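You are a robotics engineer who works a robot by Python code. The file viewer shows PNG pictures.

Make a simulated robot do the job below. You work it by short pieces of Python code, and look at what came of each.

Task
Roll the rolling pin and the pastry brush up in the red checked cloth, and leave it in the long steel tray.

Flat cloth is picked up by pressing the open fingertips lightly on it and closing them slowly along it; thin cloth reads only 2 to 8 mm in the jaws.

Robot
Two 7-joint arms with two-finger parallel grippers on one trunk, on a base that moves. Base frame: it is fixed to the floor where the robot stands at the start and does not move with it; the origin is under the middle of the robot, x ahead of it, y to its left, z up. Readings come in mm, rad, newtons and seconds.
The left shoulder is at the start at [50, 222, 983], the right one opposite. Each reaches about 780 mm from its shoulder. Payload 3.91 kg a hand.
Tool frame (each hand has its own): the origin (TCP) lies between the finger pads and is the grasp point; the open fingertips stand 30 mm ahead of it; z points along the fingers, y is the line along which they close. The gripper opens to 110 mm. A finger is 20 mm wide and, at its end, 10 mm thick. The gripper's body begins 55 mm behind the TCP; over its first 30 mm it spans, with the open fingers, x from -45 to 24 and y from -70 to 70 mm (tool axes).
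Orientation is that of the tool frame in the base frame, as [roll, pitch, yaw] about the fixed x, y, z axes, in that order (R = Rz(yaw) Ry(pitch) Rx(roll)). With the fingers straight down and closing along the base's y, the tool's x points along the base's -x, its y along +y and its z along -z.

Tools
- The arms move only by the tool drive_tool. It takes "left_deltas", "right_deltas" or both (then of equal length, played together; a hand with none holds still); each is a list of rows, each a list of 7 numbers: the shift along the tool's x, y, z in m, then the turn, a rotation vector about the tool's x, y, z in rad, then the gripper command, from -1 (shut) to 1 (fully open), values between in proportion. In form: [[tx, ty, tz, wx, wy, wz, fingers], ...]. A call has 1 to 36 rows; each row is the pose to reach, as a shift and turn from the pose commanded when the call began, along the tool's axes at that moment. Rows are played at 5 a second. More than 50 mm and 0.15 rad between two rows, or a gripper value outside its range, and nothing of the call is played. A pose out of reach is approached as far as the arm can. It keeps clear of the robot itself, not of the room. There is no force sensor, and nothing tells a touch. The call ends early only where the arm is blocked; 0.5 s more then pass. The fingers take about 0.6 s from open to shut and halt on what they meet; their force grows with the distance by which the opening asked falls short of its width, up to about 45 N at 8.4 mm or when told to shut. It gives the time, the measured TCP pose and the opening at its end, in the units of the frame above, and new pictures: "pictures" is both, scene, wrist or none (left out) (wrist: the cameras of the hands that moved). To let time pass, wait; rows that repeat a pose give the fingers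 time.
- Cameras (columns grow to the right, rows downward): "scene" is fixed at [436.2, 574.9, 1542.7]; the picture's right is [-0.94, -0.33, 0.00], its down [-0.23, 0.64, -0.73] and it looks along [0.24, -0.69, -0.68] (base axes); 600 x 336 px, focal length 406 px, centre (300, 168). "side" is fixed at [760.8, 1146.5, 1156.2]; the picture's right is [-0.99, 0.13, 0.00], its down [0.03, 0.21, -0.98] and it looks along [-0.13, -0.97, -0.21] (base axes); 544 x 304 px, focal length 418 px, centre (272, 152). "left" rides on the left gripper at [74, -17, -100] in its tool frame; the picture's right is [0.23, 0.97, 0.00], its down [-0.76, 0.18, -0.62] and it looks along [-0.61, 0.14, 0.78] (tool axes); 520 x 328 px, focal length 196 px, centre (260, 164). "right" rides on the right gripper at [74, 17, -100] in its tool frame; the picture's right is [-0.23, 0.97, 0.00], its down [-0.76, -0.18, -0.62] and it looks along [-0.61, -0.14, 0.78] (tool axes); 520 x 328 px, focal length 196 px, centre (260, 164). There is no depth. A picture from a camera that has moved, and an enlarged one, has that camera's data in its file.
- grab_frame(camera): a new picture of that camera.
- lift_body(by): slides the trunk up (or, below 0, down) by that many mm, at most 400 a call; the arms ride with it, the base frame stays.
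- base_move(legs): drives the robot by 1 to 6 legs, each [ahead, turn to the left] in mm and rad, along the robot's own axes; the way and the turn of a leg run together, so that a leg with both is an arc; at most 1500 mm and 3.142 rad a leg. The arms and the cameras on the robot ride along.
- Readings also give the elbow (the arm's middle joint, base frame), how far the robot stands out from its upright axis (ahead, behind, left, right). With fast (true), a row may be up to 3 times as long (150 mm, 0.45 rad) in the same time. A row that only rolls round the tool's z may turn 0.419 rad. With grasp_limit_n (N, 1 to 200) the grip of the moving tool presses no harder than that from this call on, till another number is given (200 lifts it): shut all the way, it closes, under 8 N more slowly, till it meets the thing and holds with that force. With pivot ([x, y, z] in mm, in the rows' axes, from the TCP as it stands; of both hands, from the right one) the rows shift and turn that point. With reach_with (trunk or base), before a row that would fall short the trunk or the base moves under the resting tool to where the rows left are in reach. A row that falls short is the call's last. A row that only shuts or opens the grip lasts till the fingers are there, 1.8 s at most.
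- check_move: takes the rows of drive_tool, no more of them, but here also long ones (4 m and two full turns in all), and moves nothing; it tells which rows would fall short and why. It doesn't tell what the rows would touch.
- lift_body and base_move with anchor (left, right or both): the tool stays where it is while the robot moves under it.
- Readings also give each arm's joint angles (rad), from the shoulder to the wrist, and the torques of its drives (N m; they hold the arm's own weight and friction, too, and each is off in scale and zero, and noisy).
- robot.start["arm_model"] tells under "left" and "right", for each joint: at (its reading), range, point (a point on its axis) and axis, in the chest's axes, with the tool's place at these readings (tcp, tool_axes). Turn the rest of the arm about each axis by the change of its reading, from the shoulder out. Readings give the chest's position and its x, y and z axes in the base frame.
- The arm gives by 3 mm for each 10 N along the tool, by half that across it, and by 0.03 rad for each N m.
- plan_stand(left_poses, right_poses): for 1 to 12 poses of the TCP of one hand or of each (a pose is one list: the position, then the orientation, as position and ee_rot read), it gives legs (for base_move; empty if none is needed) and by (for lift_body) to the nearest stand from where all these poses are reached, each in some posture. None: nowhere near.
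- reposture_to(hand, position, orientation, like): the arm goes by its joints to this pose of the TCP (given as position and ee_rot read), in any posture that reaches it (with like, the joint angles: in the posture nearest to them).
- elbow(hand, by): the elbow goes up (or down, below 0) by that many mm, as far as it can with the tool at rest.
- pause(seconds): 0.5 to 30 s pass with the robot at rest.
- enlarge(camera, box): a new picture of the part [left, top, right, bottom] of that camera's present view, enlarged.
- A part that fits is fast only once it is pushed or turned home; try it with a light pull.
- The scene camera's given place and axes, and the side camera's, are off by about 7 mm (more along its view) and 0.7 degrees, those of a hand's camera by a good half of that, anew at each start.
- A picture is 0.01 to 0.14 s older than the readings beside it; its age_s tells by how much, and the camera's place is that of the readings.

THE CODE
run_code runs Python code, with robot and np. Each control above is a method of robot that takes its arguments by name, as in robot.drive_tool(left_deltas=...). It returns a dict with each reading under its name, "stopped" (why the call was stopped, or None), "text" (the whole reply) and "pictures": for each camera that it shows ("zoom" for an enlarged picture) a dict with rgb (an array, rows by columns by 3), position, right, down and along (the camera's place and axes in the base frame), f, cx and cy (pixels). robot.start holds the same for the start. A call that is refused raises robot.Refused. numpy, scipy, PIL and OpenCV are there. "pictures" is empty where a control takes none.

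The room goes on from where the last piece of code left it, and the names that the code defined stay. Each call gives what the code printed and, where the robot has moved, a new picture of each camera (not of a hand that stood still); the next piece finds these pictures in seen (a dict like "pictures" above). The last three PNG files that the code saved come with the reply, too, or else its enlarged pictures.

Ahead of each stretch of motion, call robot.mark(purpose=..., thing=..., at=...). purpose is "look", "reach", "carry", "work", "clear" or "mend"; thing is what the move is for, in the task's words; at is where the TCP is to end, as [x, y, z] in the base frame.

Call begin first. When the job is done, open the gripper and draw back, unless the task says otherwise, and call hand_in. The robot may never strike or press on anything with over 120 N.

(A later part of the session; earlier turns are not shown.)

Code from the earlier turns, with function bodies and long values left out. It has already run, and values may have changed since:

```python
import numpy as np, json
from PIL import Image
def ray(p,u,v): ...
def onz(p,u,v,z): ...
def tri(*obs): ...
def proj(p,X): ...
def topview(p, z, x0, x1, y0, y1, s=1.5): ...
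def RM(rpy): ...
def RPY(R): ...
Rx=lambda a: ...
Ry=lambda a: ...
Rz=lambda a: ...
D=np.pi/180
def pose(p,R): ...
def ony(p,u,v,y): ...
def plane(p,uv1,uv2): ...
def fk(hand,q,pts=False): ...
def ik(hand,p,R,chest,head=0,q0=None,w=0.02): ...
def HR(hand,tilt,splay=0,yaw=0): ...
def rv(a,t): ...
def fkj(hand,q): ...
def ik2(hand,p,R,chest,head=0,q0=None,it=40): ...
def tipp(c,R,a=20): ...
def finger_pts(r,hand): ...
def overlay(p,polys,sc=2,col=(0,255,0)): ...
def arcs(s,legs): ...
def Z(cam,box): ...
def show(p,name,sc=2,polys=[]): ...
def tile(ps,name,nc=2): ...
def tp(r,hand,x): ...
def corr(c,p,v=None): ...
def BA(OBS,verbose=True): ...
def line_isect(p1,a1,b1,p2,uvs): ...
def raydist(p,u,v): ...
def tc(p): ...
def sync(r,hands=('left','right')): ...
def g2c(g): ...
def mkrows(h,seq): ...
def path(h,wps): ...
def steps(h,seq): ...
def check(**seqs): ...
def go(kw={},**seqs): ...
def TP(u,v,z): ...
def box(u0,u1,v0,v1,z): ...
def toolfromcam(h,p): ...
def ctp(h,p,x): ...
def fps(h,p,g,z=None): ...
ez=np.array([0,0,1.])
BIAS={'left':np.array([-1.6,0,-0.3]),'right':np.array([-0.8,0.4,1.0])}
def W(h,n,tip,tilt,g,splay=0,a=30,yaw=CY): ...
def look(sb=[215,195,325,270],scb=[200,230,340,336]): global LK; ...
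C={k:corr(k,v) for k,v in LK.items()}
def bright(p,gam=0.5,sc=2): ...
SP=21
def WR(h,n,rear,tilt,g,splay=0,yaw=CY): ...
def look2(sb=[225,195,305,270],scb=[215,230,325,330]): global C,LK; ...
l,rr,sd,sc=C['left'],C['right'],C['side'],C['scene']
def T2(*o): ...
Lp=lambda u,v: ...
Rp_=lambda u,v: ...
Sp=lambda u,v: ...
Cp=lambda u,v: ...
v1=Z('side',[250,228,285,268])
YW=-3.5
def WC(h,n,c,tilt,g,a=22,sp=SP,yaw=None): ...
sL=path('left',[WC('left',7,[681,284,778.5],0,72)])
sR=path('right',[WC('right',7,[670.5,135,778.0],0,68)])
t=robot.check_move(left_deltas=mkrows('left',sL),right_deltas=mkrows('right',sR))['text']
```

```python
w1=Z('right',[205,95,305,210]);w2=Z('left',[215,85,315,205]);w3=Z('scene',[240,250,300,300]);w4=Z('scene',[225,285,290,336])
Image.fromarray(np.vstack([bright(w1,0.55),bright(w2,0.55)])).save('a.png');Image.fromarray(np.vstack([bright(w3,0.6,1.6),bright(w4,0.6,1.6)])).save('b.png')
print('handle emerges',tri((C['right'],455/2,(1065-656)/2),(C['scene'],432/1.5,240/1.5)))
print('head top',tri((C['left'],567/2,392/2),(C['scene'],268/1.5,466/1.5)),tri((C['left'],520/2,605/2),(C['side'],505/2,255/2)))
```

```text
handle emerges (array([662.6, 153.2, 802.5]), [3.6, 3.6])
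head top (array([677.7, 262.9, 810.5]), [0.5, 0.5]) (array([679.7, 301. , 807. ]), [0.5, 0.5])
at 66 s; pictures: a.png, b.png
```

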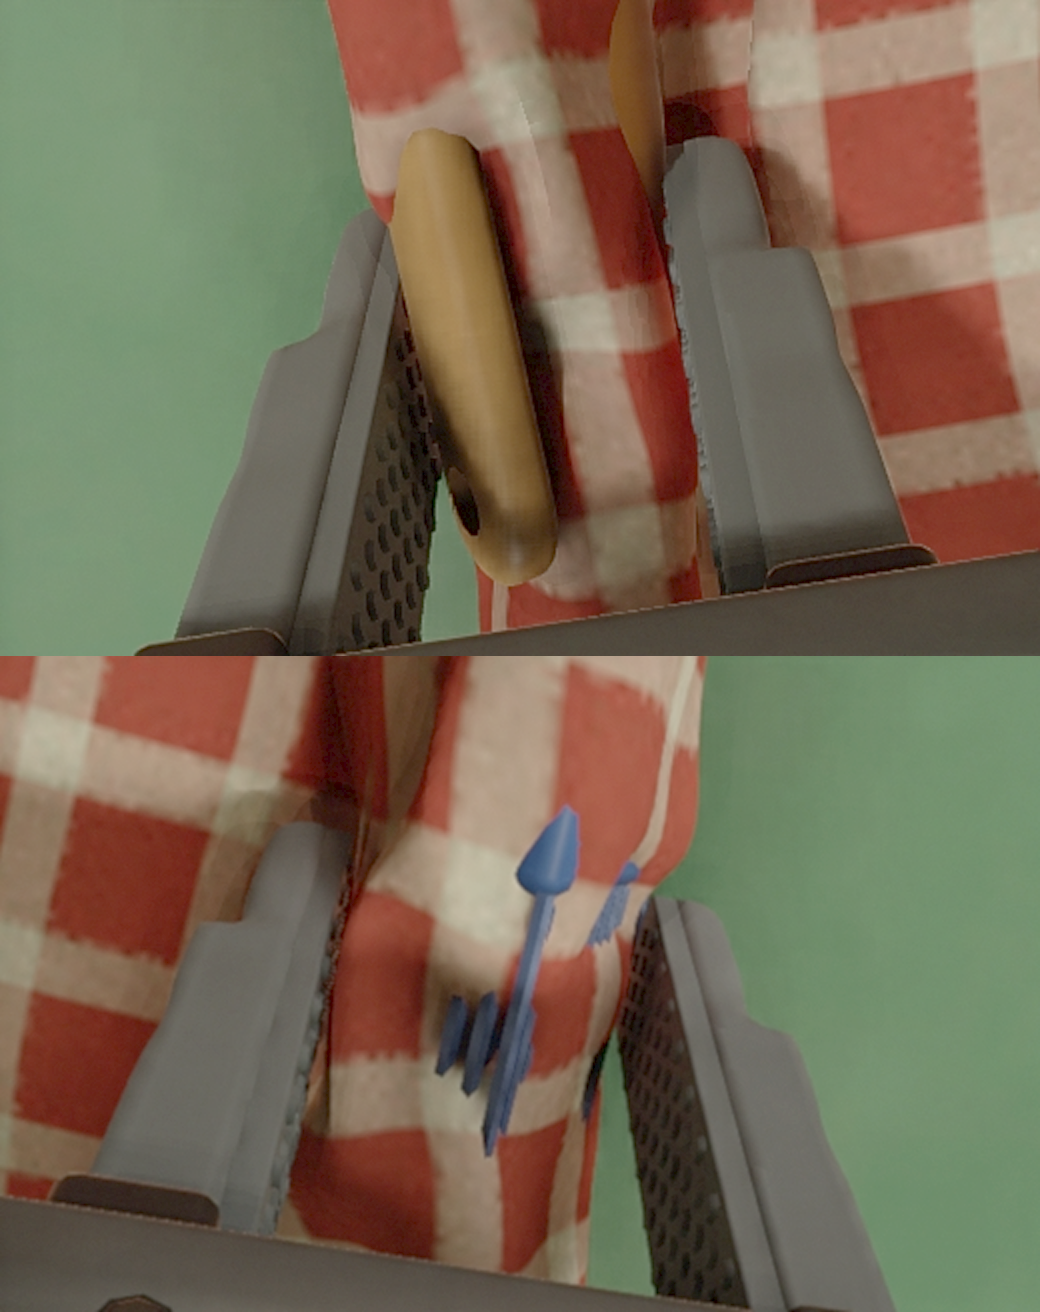

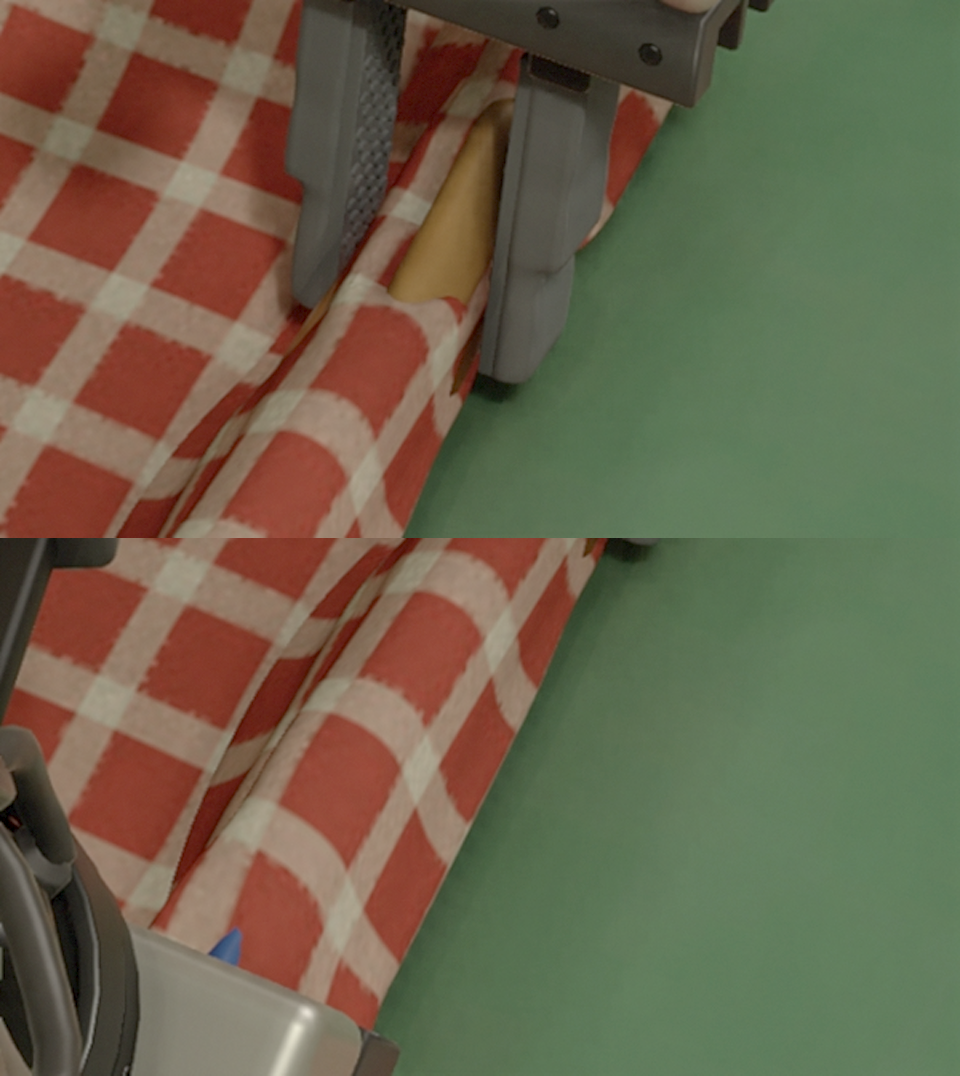

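```python
cL=np.array([681,284,778.5]);cR=np.array([670.5,135,778.0])
exw=Rz(YW*D)@np.array([1.,0,0])
def both(wps,a=22,sp=SP):
    out={}
    for h,c in(('left',cL),('right',cR)):
        out[h]=path(h,[WC(h,n,c+exw*dx+ez*dz,tl,g,a,sp) for n,dx,dz,tl,g in wps])
    return out
def run(sq,purpose,thing,kw={}):
    t=robot.check_move(**{h+'_deltas':mkrows(h,s) for h,s in sq.items()})['text'];print([steps(h,s) for h,s in sq.items()],t)
    if t.startswith('every'):
        robot.mark(purpose=purpose,thing=thing,at=list(sq.values())[-1][-1][0].round().tolist())
        return go(kw,**sq)
r20=run(both([(7,8,38,0,0)]),'work','red checked cloth')
look2([225,185,305,270])
```

```text
[(7, np.float64(8.3), np.float64(0.0)), (7, np.float64(8.3), np.float64(0.0))] every row is in reach
left at [690.  290.5 836.5] err [-1.1 -1.3 -0.4] rot err [-0.003  0.004 -0.004] gap 39.7 q [1.848, 0.923, -1.836, 1.744, -1.105, 1.29, -0.986] tq [11.68, -1.53, 4.87, -1.71, -0.11, -0.27, 0.19]
right at [678.2 126.2 836.8] err [-0.5 -0.1  1.7] rot err [ 0.    -0.003 -0.001] gap 30.1 q [1.888, 0.37, -1.838, 1.77, -1.272, 1.007, -0.099] tq [9.35, 0.39, 4.45, -0.35, 0.24, -0.06, 0.01]
t 68.1 chest [264.7, 64.2, 983.2] stopped None
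at 68 s; pictures: scene, right, left, side, a.png, b.png, c.png
```

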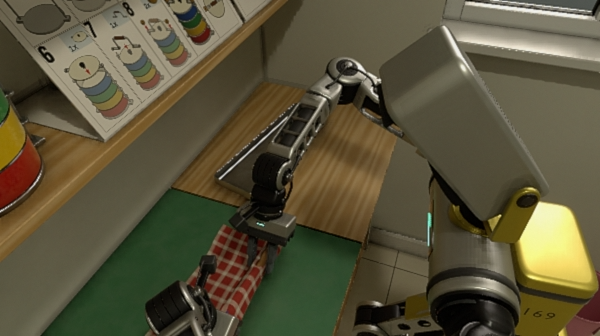

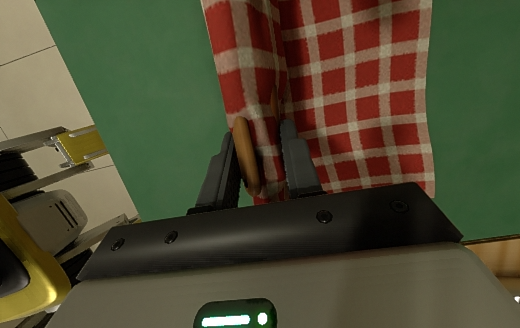

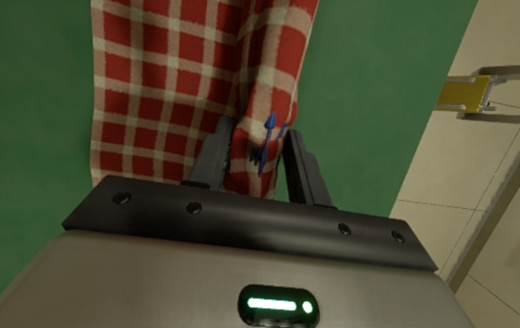

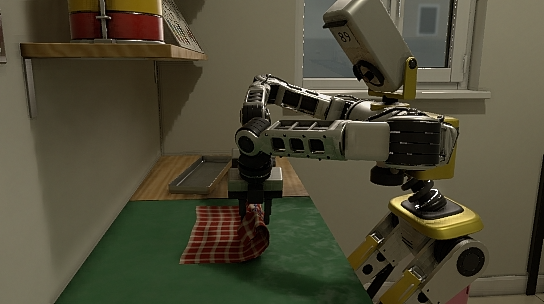

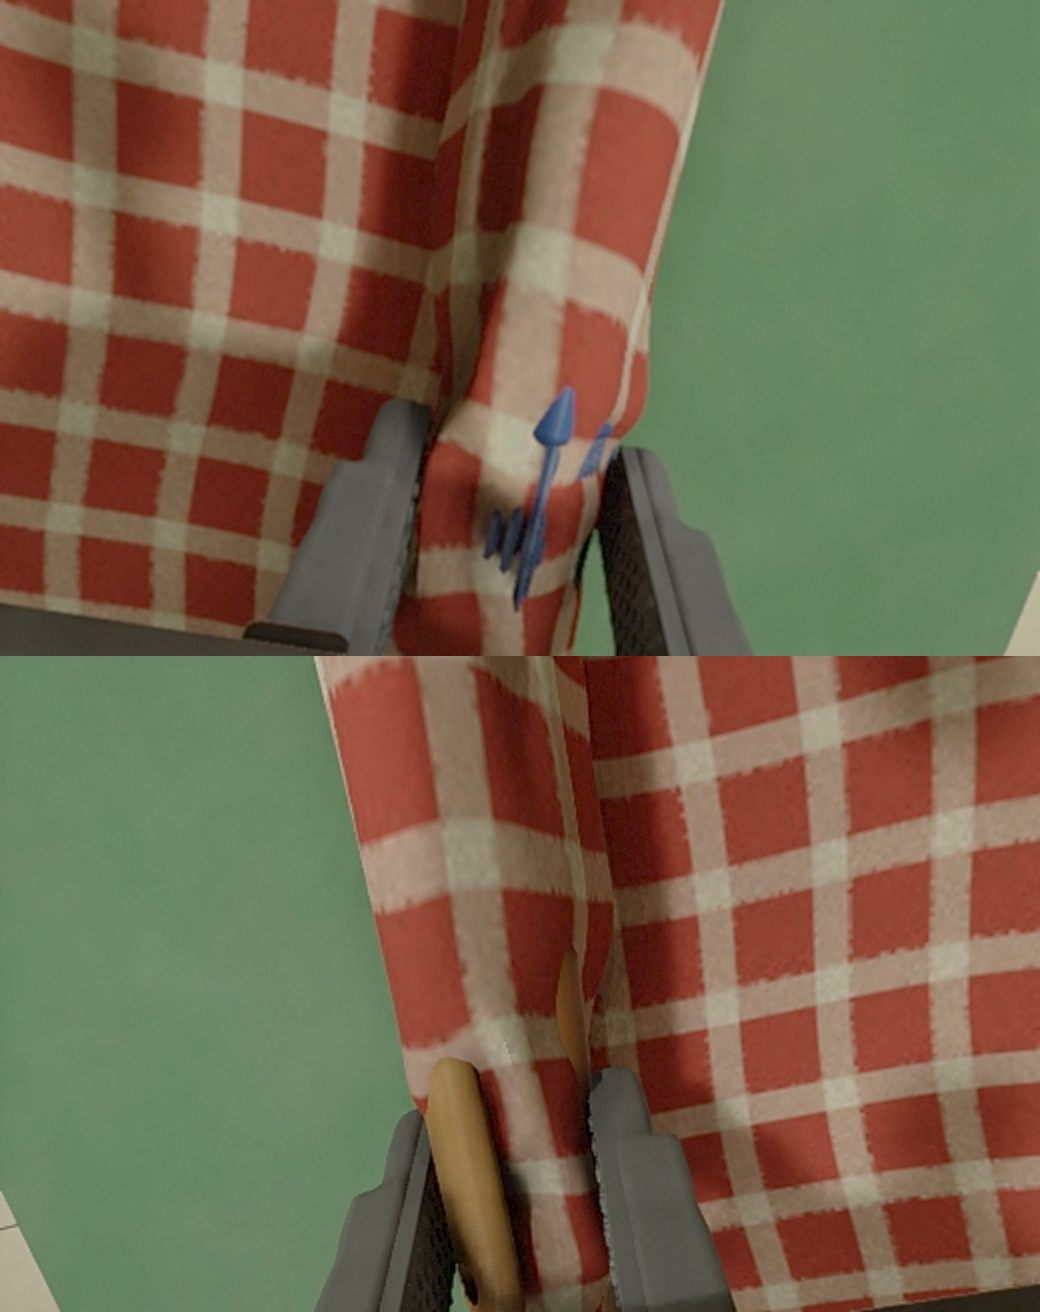

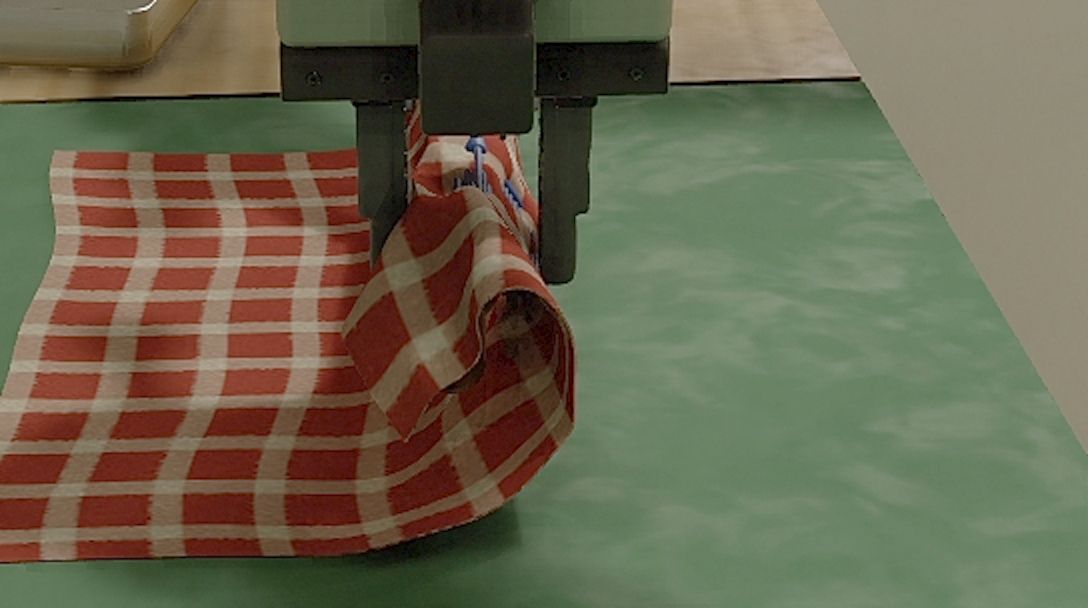

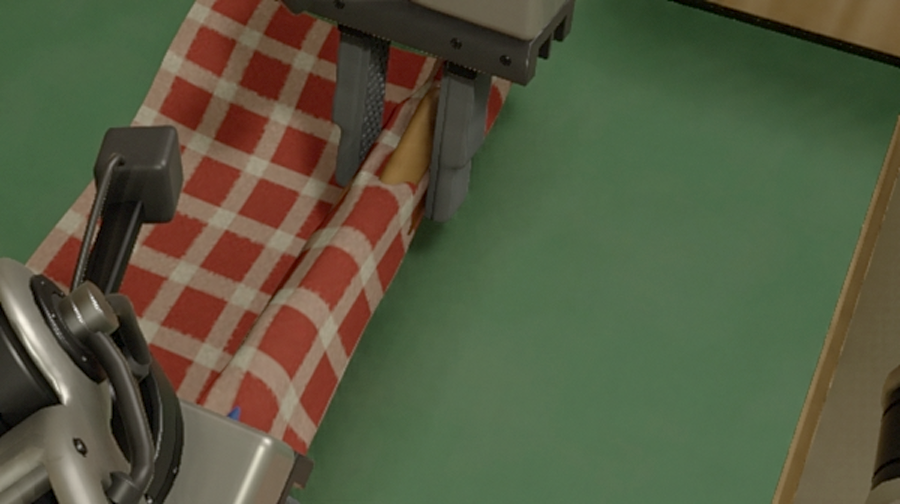

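```python
x1=Z('left',[205,0,275,130]);x2=Z('right',[250,0,320,130])
Image.fromarray(np.hstack([bright(x1,0.5,2)[:,280:760],bright(x2,0.5,2)[:,280:760]])).save('a.png')
l,rr,sd,sc=C['left'],C['right'],C['side'],C['scene']
for y,uv in((217,(438,125)),(245,(432,275))):print(ony(l,uv[0]/2,uv[1]/2,y).round(1))
for y,uv in((217,(586,730)),(187,(610,890))):print(ony(rr,uv[0]/2,(uv[1]-656)/2,y).round(1))
print('left corner',ony(sd,407/2,440/2,372).round(1),ony(sd,343/2,330/2,335).round(1))
print('far edge',[onz(l,u/2,v/2,761).round() for u,v in((0,130),)],onz(sd,52/2,152/2,761).round())
```

```text
[712.9 217.  806.1]
[710.6 245.  819.1]
[713.7 217.  774. ]
[713.3 187.  743.7]
left corner [716.1 372.  795.1] [731.8 335.  813. ]
far edge [array([820., 223., 761.])] [831.  22. 761.]
at 68 s; pictures: a.png
```

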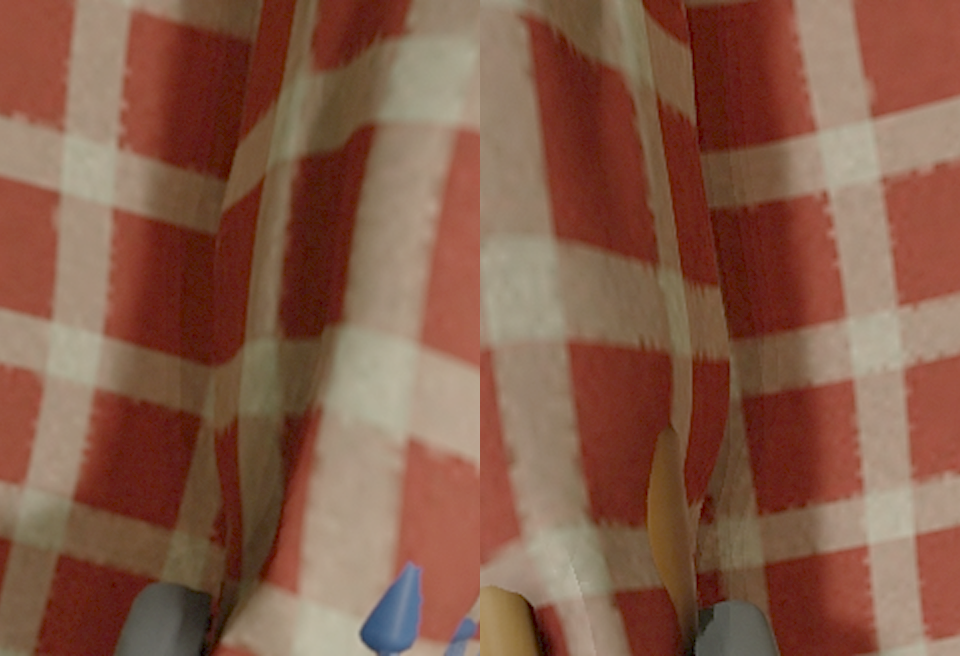

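```python
r21=run(both([(4,16,38,20,0),(3,31,27,28,0),(4,42,12,28,0)]),'work','red checked cloth')
look2([205,185,295,270])
```

```text
[(11, np.float64(8.2), np.float64(0.116)), (11, np.float64(8.2), np.float64(0.116))] every row is in reach
left at [734.4 289.2 809.5] err [-0.2  0.1  1. ] rot err [ 0.002  0.002 -0.001] gap 2.0 q [1.689, 0.511, -1.885, 1.025, -0.84, 1.735, -1.148] tq [13.47, -0.72, 3.79, -1.37, 0.16, 0.24, 0.0]
right at [721.6 125.3 811.4] err [-0.7  1.6  4.7] rot err [0.008 0.005 0.006] gap 18.9 q [1.62, 0.244, -1.712, 1.168, -0.862, 1.391, -0.511] tq [8.94, -0.04, 3.14, -0.12, 0.02, 0.06, 0.07]
t 71.8 chest [265.0, 63.5, 980.2] stopped None
at 72 s; pictures: scene, right, left, side, a.png, b.png, c.png
```

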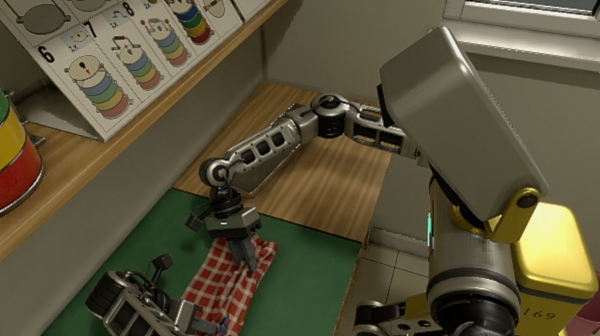

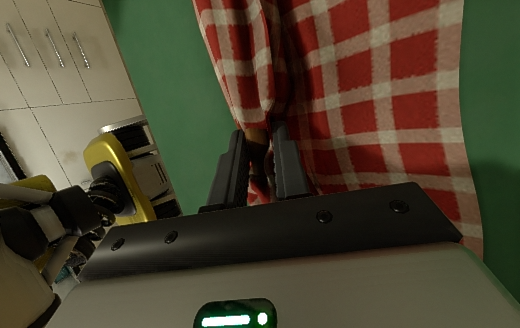

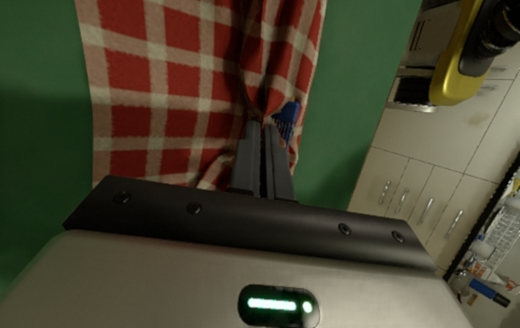

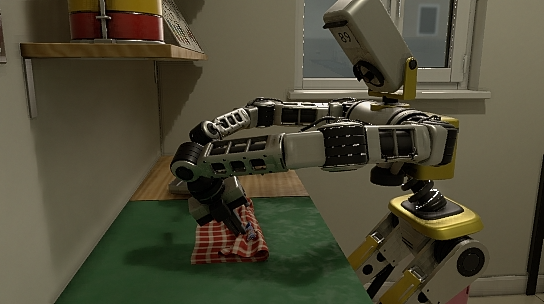

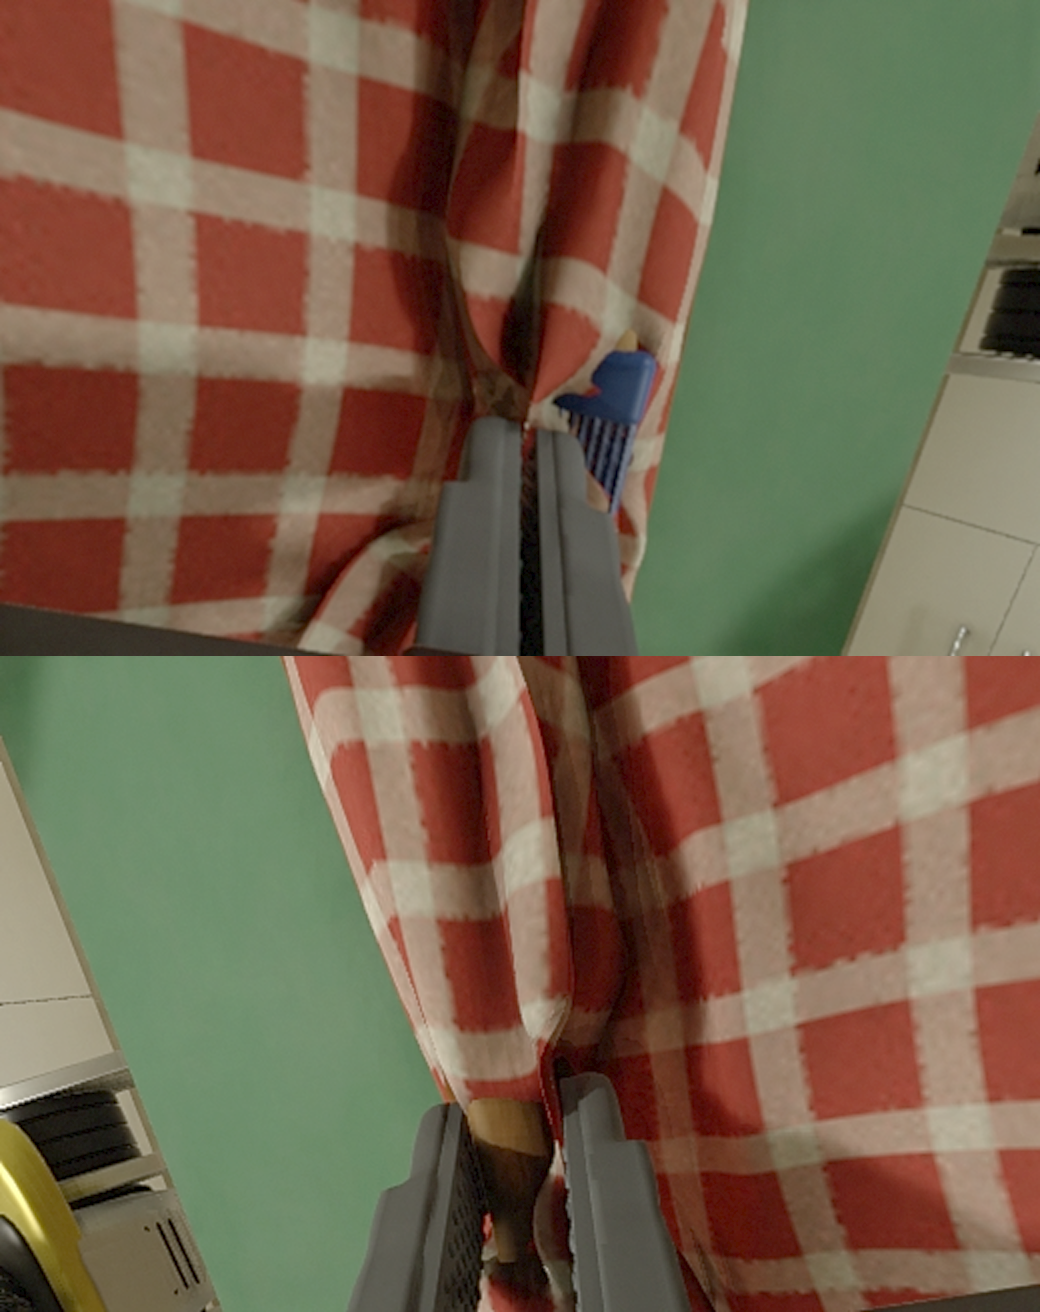

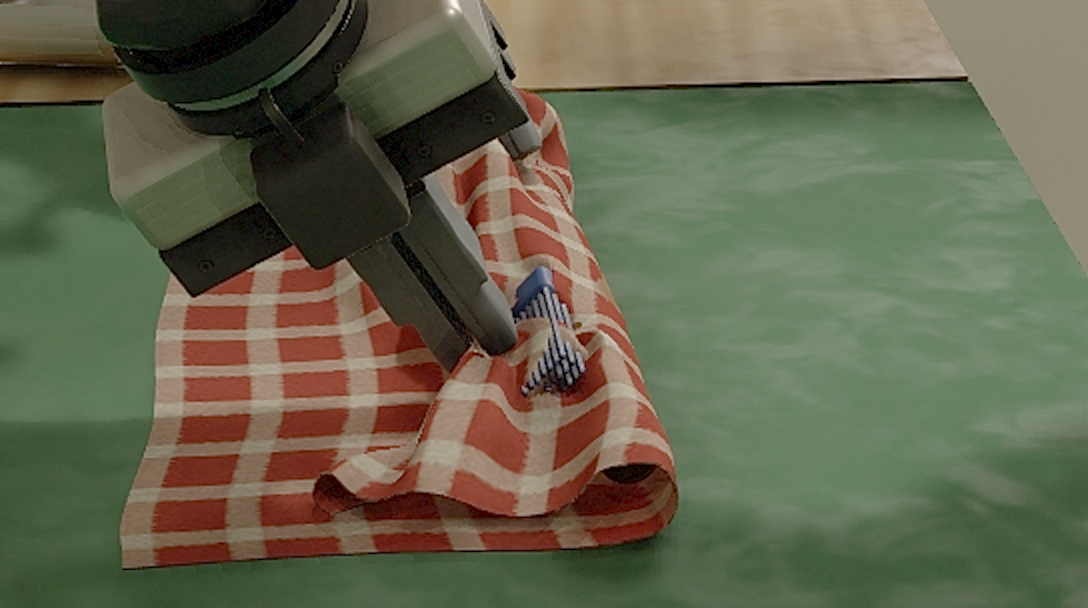

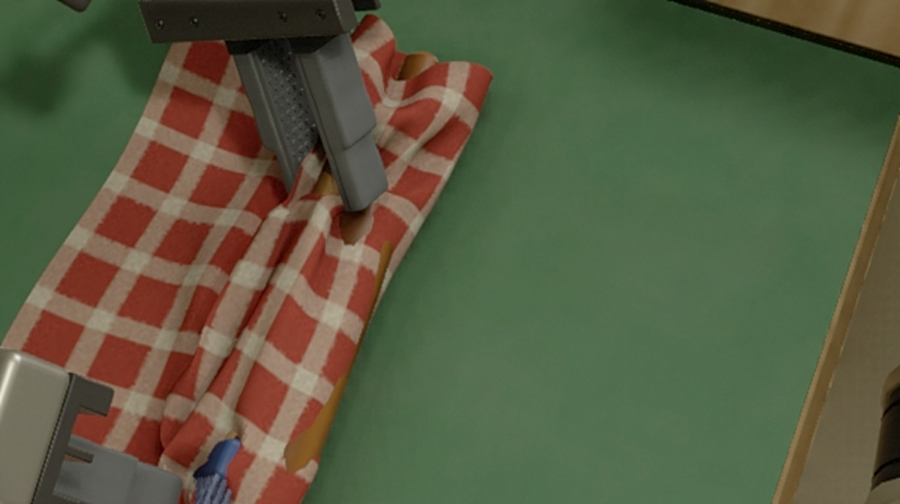

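```python
y1=Z('side',[232,205,282,265]);y2=Z('scene',[235,275,295,336]);y3=Z('scene',[240,232,300,292]);y4=Z('left',[235,60,335,170]);y5=Z('right',[215,90,305,205])
Image.fromarray(bright(y1,0.5)).save('a.png');Image.fromarray(np.vstack([bright(y3,0.6,1.7),bright(y2,0.6,1.7)])).save('b.png');Image.fromarray(np.vstack([bright(y4,0.55),bright(y5,0.5)])).save('c.png')
l,rr,sd,sc=C['left'],C['right'],C['side'],C['scene']
print('pin left end',ony(sd,627/2,462/2,356).round(1),'right end',onz(sc,425/1.5,62/1.5,783).round(1))
print('ferrule corner',T2(Lp(652,353),Sp(546,268),Cp(236,440)))
print(r21['text'])
```

```text
pin left end [682.9 356.  779.1] right end [704.6  54.7 783. ]
ferrule corner (array([698.5, 251.6, 796.7]), [0.8, 1.0, 0.3])
clock: 71.8
left_position: [734.4, 289.2, 809.5]
left_ee_rot: [2.622, -0.32, -1.454]
left_finger_gap: 2.0
left_joint angles: [1.689, 0.511, -1.885, 1.025, -0.84, 1.735, -1.148]
left_joint torques: [13.47, -0.72, 3.79, -1.37, 0.16, 0.24, 0.0]
left_elbow: [548.8, 440.7, 1007.7]
right_position: [721.6, 125.3, 811.4]
right_ee_rot: [-2.617, -0.329, 1.335]
right_finger_gap: 18.9
right_joint angles: [1.62, 0.244, -1.712, 1.168, -0.862, 1.391, -0.511]
right_joint torques: [8.94, -0.04, 3.14, -0.12, 0.02, 0.06, 0.07]
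right_elbow: [630.3, -181.2, 994.9]
left joints allow a turn about the tool's z of: [1.92, -4.363]
right joints allow a turn about the tool's z of: [4.014, -2.618]
trunk travel left (down, up): [-225.0, 257.0]
robot x, y, heading: [265.3, 63.9, 0.085]
stands out: [635.0, 293.0, 420.0, 342.0]
chest position: [265.0, 63.5, 980.2]
chest axes: [[0.9961, 0.0877, 0.0006], [-0.0877, 0.9961, 0.0001], [-0.0006, -0.0002, 1.0]]
at 75 s; pictures: a.png, b.png, c.png
```

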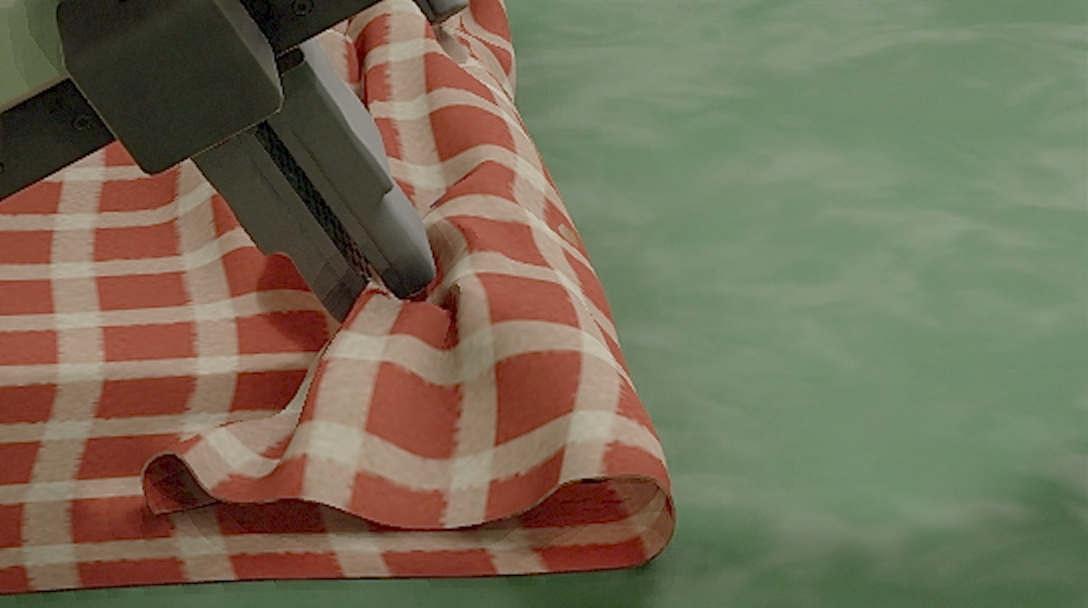

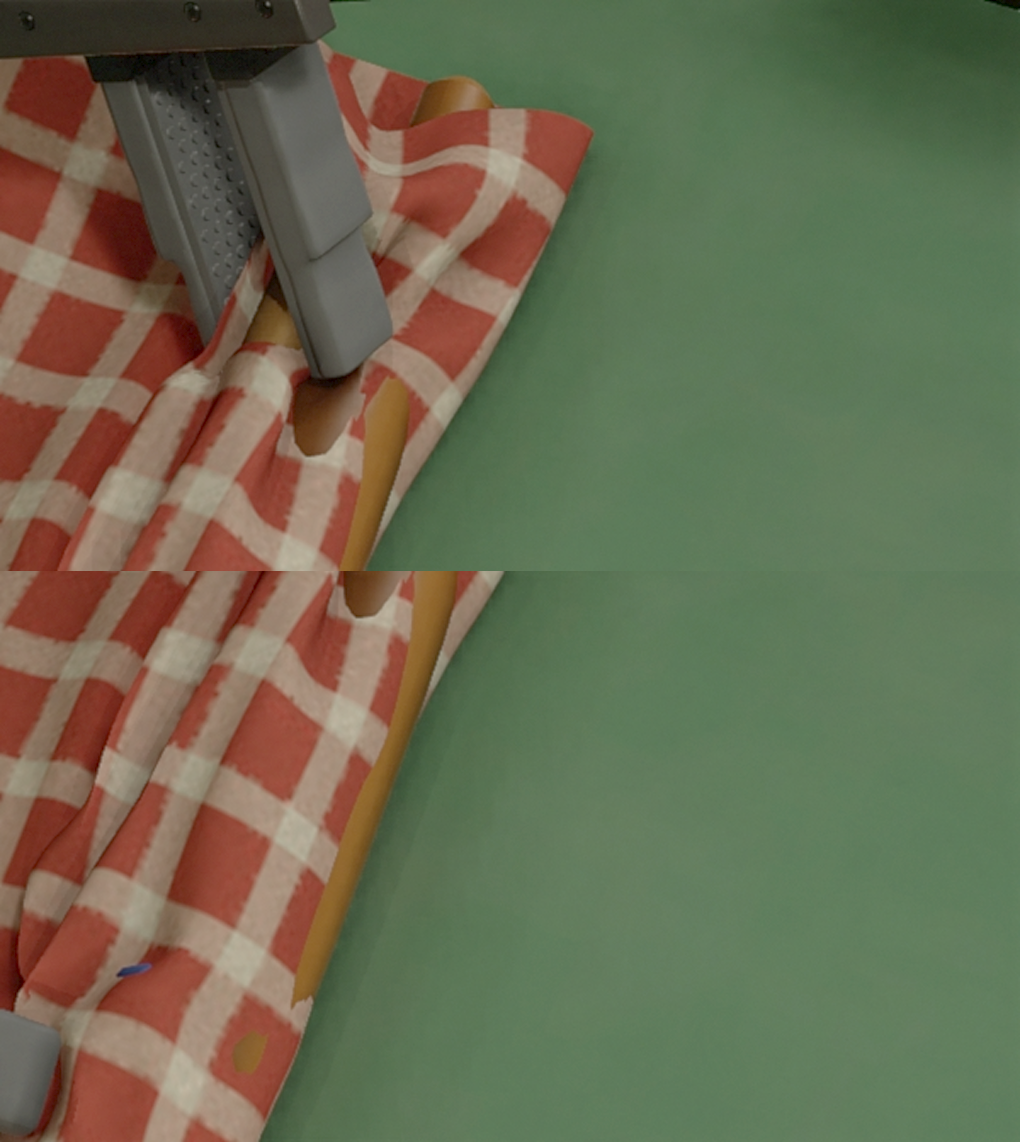

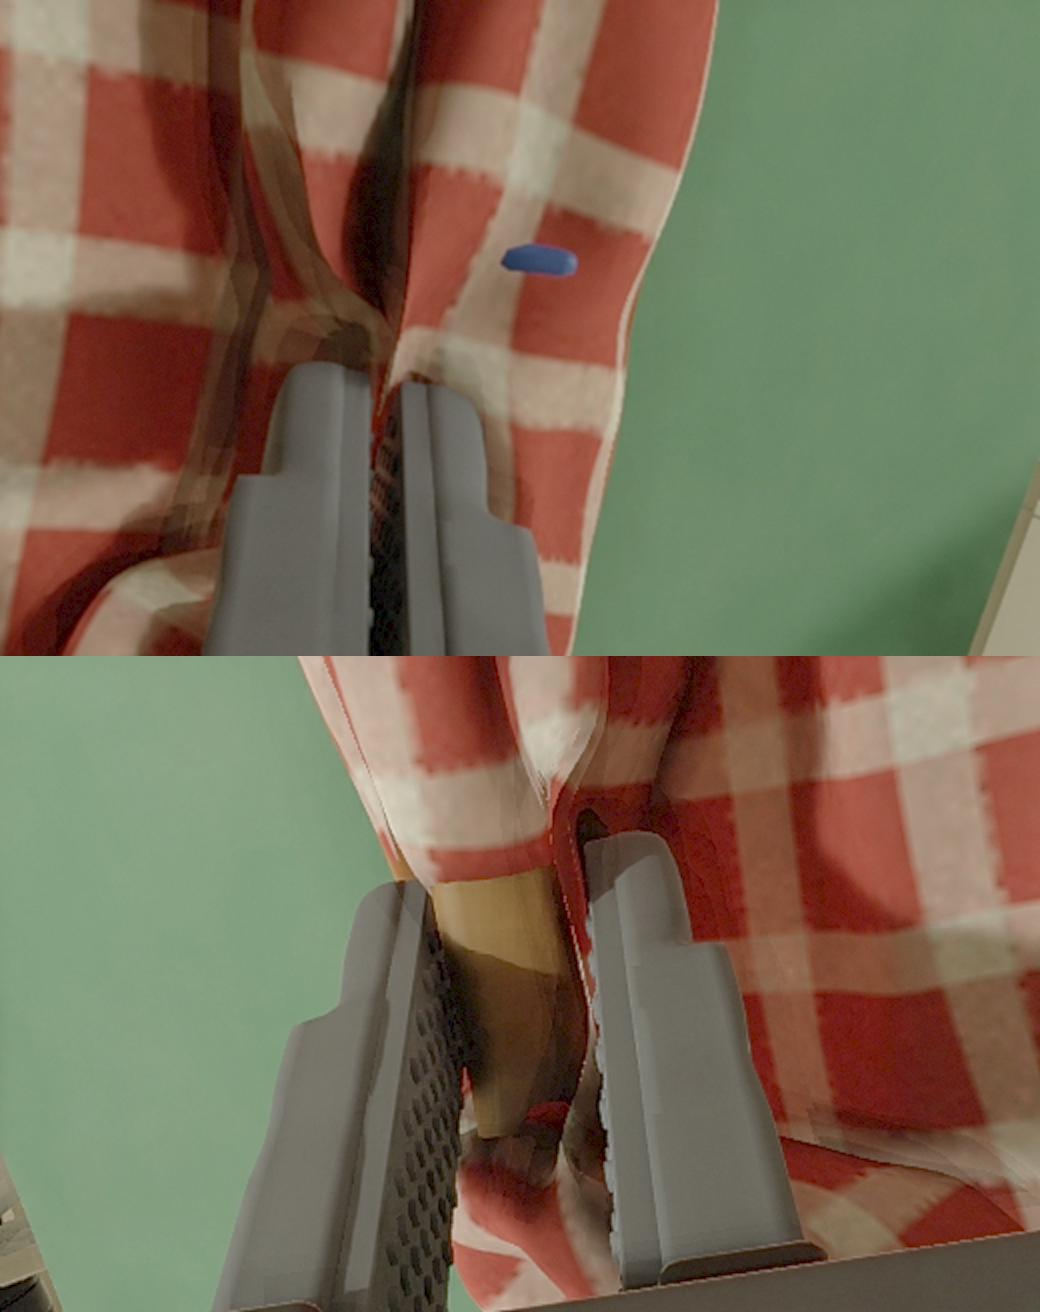

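```python
k1,k2,k3,k4,k5=corr('side',y1),corr('scene',y2),corr('scene',y3),corr('left',y4),corr('right',y5)
print('ferrule bit',tri((k4,270,130),(k2,133/1.7,399/1.7),(k1,437/2,205/2)))
print('pin patch small',tri((k2,249/1.7,481/1.7),(k1,568/2,233/2)))
print('handle crossing',tri((k5,492/2,222/2),(k3,272/1.7,345/1.7)))
print('pin R end top',onz(k3,460/1.7,80/1.7,786).round(1),'strip',[onz(k2,u/1.7,(v-571)/1.7,785).round() for u,v in((432,600),(372,790),(302,995))])
print('fingers',[np.mean(f,0).round(1) for h in('left','right') for f in finger_pts(r21,h)])
sn=robot.grab_frame(camera='scene')['pictures']['scene'];sd_=robot.grab_frame(camera='side')['pictures']['side']
z1=Z('scene',[160,205,320,336]);z2=Z('side',[175,190,295,280])
Image.fromarray(topview(corr('scene',z1),762,600,880,-10,430,2.2)).save('a.png');Image.fromarray(bright(z2,0.55)).save('b.png')
kz=corr('side',z2)
print('far-left corner',onz(C['side'],122/2,568/2,761).round(1),'fold left',ony(k1,676/2,520/2,378).round(1),'flap corner',ony(k1,152/2,512/2,350).round(1))
```

```text
ferrule bit (array([705.4, 252.6, 792.3]), [1.1, 0.5, 1.4])
pin patch small (array([677.4, 257.4, 785.2]), [0.3, 0.3])
handle crossing (array([713.2, 143.2, 798.4]), [1.4, 1.4])
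pin R end top [706.3  52.  786. ] strip [array([684., 148., 785.]), array([678., 195., 785.]), array([672., 243., 785.])]
fingers [array([725.8, 279. , 782. ]), array([715.3, 279.7, 787.6]), array([696.2, 137.6, 793.7]), array([721.7, 136.3, 780. ])]
far-left corner [825.  367.4 761. ] fold left [668.3 378.  774.1] flap corner [771.  350.  768.4]
at 75 s; pictures: a.png, b.png
```

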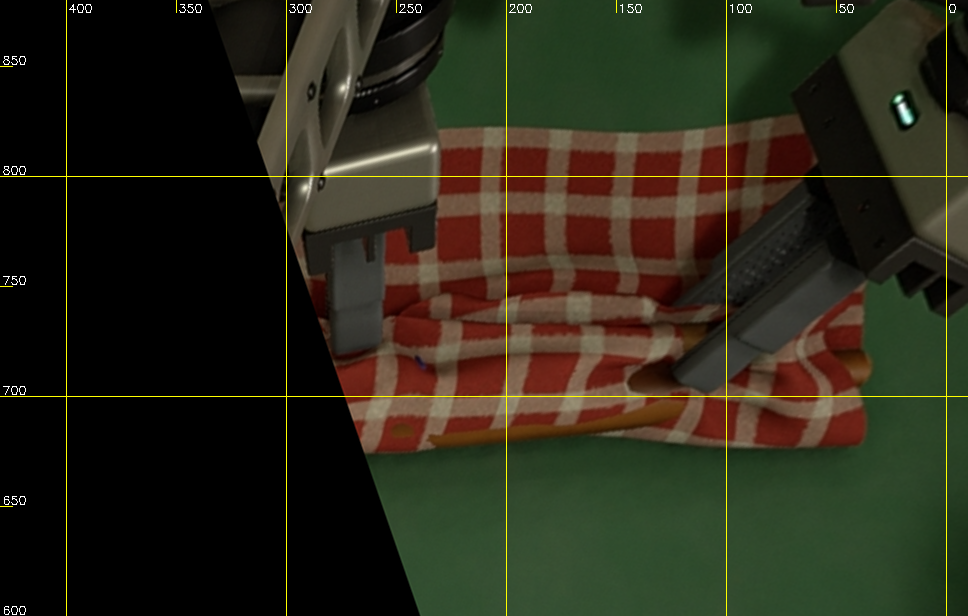

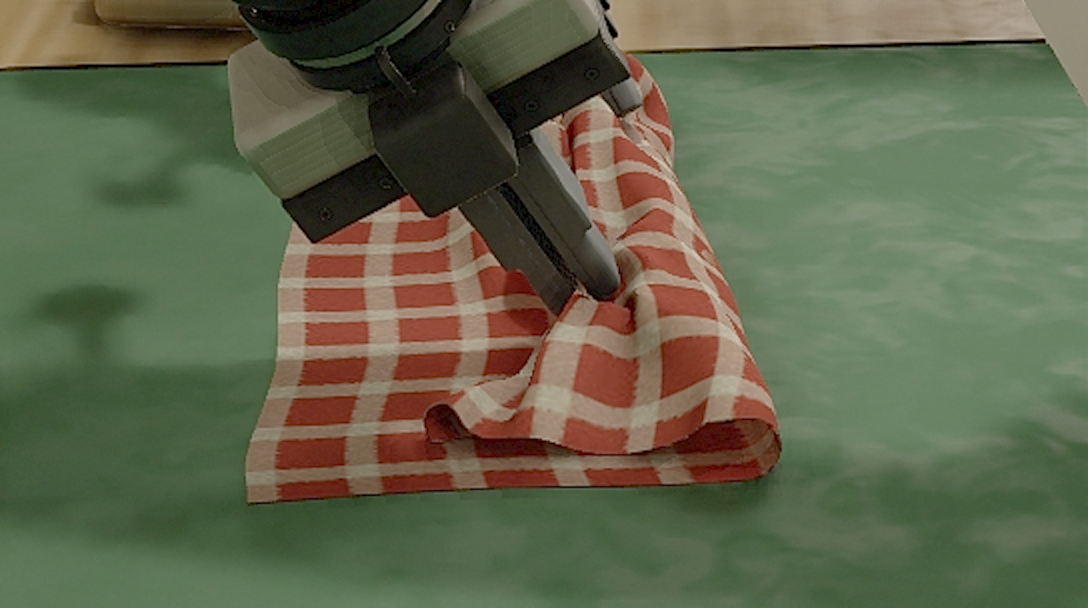

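```python
sR=path('right',[W('right',3,[718,137,786],26,19,SP,30,YW),W('right',3,[720,137,788],20,40,SP,30,YW),W('right',4,[730,128,825],14,44,16,30,YW),W('right',5,[728,88,835],0,44,0)])
sR[:3]=[(p,R,0) for p,R,g in sR[:3]]
r22=run({'right':sR},'mend','pastry brush')
look2([195,185,295,275],[200,220,320,336])
```

```text
[(15, np.float64(12.9), np.float64(0.099))] every row is in reach
right at [727.7  88.1 865. ] err [-1.   0.4  1.4] rot err [0.004 0.002 0.002] gap 44.0 q [1.958, 0.216, -1.874, 1.428, -1.157, 1.424, -0.321] tq [10.07, 0.38, 3.82, -1.25, -0.06, 0.1, 0.02]
t 78.3 chest [264.2, 63.1, 981.3] stopped None
at 78 s; pictures: scene, right, side, a.png, b.png, c.png
```

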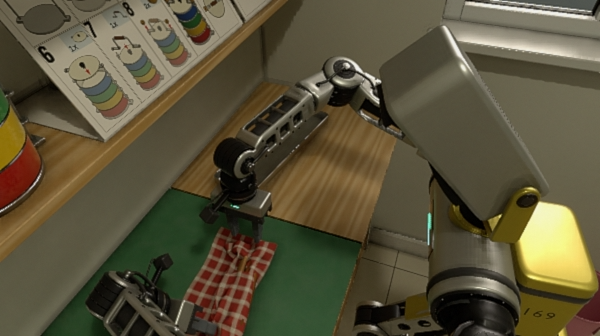

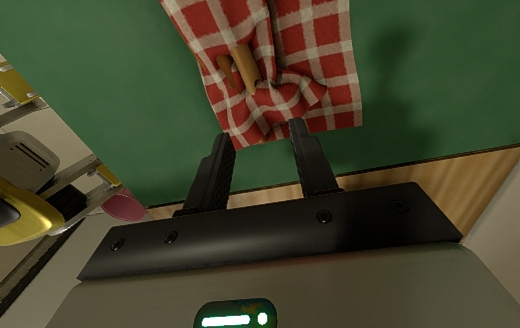

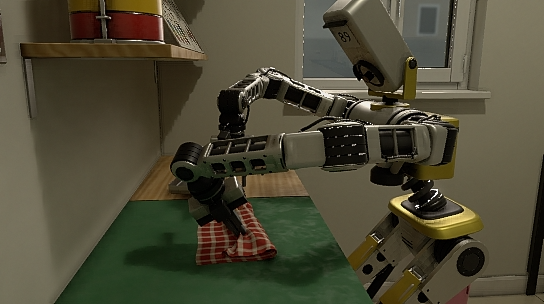

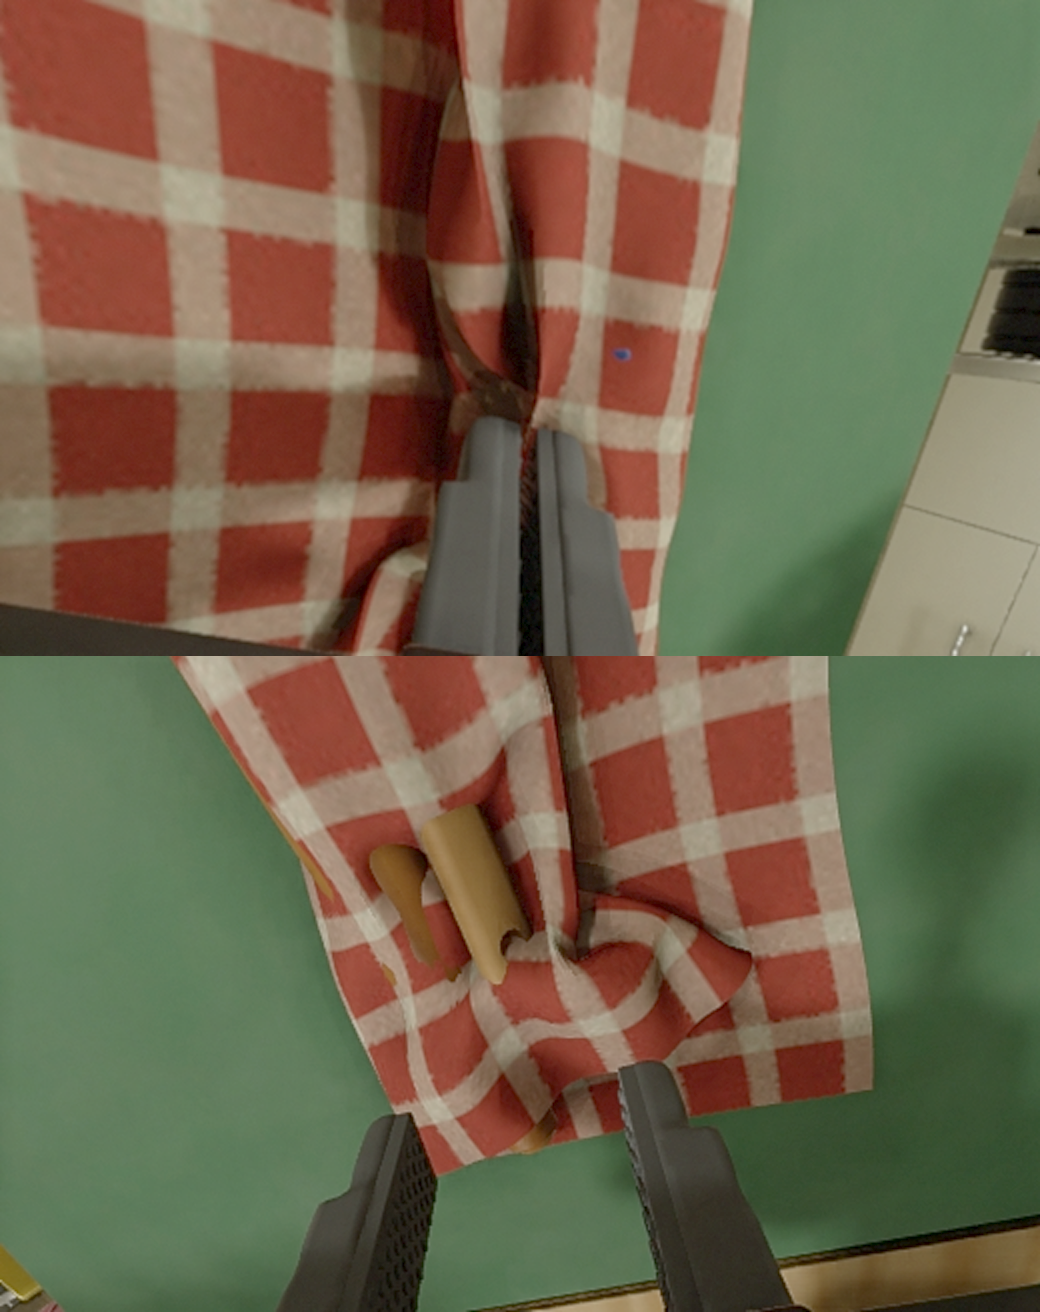

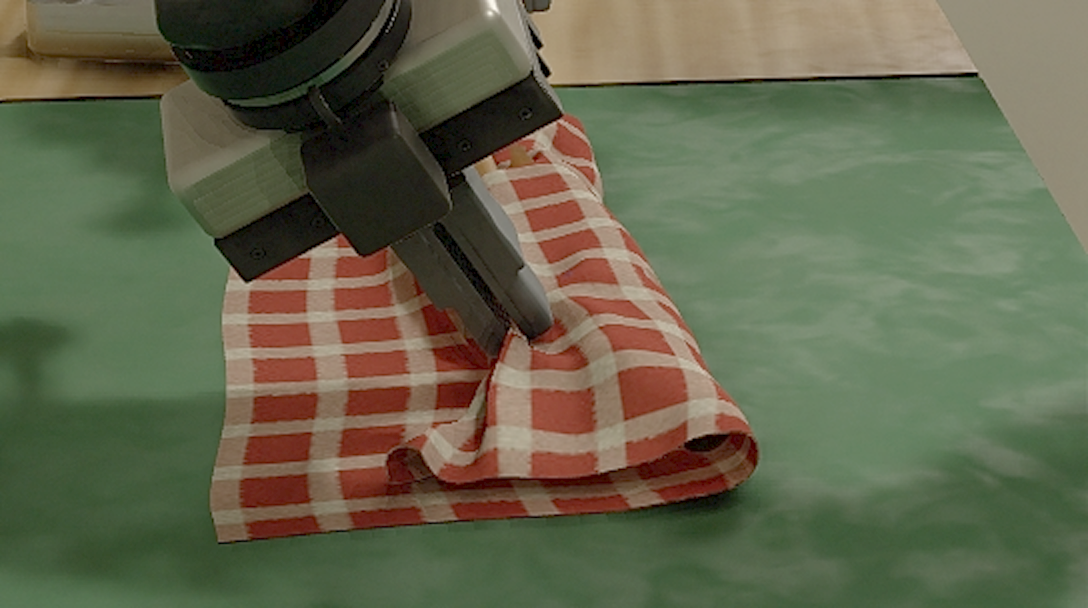

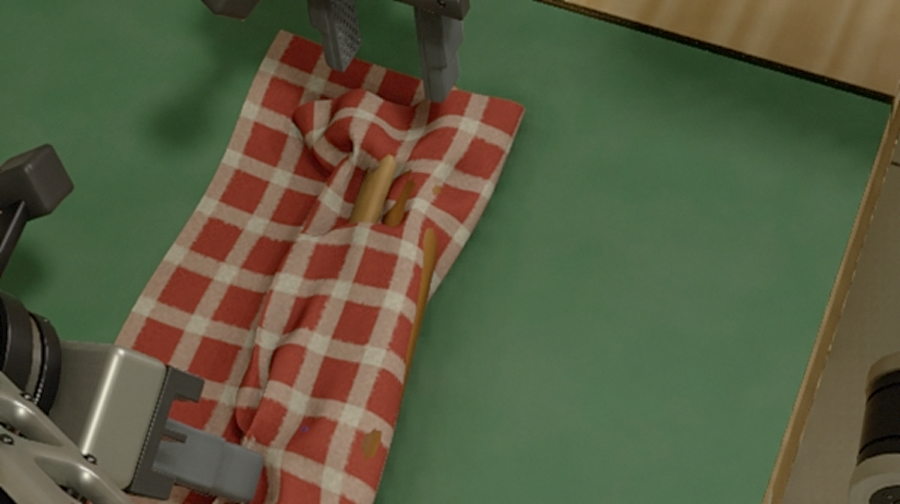

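```python
z1=Z('scene',[200,220,290,300]);z2=Z('right',[215,40,345,150]);z3=Z('side',[205,200,290,275])
Image.fromarray(bright(z1,0.65,1.8)).save('a.png');Image.fromarray(bright(z2,0.6)).save('b.png');Image.fromarray(bright(z3,0.55)).save('c.png')
l,rr,sd,sc=C['left'],C['right'],C['side'],C['scene']
print('far R corner',T2(Rp_(872,1090),Cp(281,30)),'far L corner',onz(sd,219/2,542/2,761).round(1))
print('pin L end',ony(sd,708/2,432/2,350).round(1),'R end',onz(rr,530/2,(1150-656)/2,772).round(1))
print('flap tip',T2(Rp_(752,958),Cp(295,110)),'cross',T2(Rp_(672,938),Cp(315,118)),'cross2',T2(Rp_(612,1040),Cp(357,113)),'handle end',T2(Rp_(497,982),Cp(389,156)),'crossing',T2(Rp_(455,810),Cp(366,222)))
print('rear R corner',T2(Rp_(443,1174),Cp(524,105)))
print(robot.grab_frame(camera='left')['text'])
```

```text
far R corner (array([828.8,  35.4, 766.4]), [0.4, 0.4]) far L corner [813.2 372.3 761. ]
pin L end [666.4 350.  776.7] R end [718.7  46.1 772. ]
flap tip (array([790.6,  92.2, 780.8]), [1.6, 1.6]) cross (array([767.8, 110. , 805.3]), [2.5, 2.5]) cross2 (array([752.8,  87.7, 792.1]), [1.8, 1.8]) handle end (array([726.9, 108.3, 791.3]), [0.2, 0.2]) crossing (array([726.1, 144.1, 782.5]), [2.6, 2.6])
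rear R corner (array([683.7,  36.8, 761.4]), [1.0, 1.0])
taken
at 78 s; pictures: a.png, b.png, c.png
```

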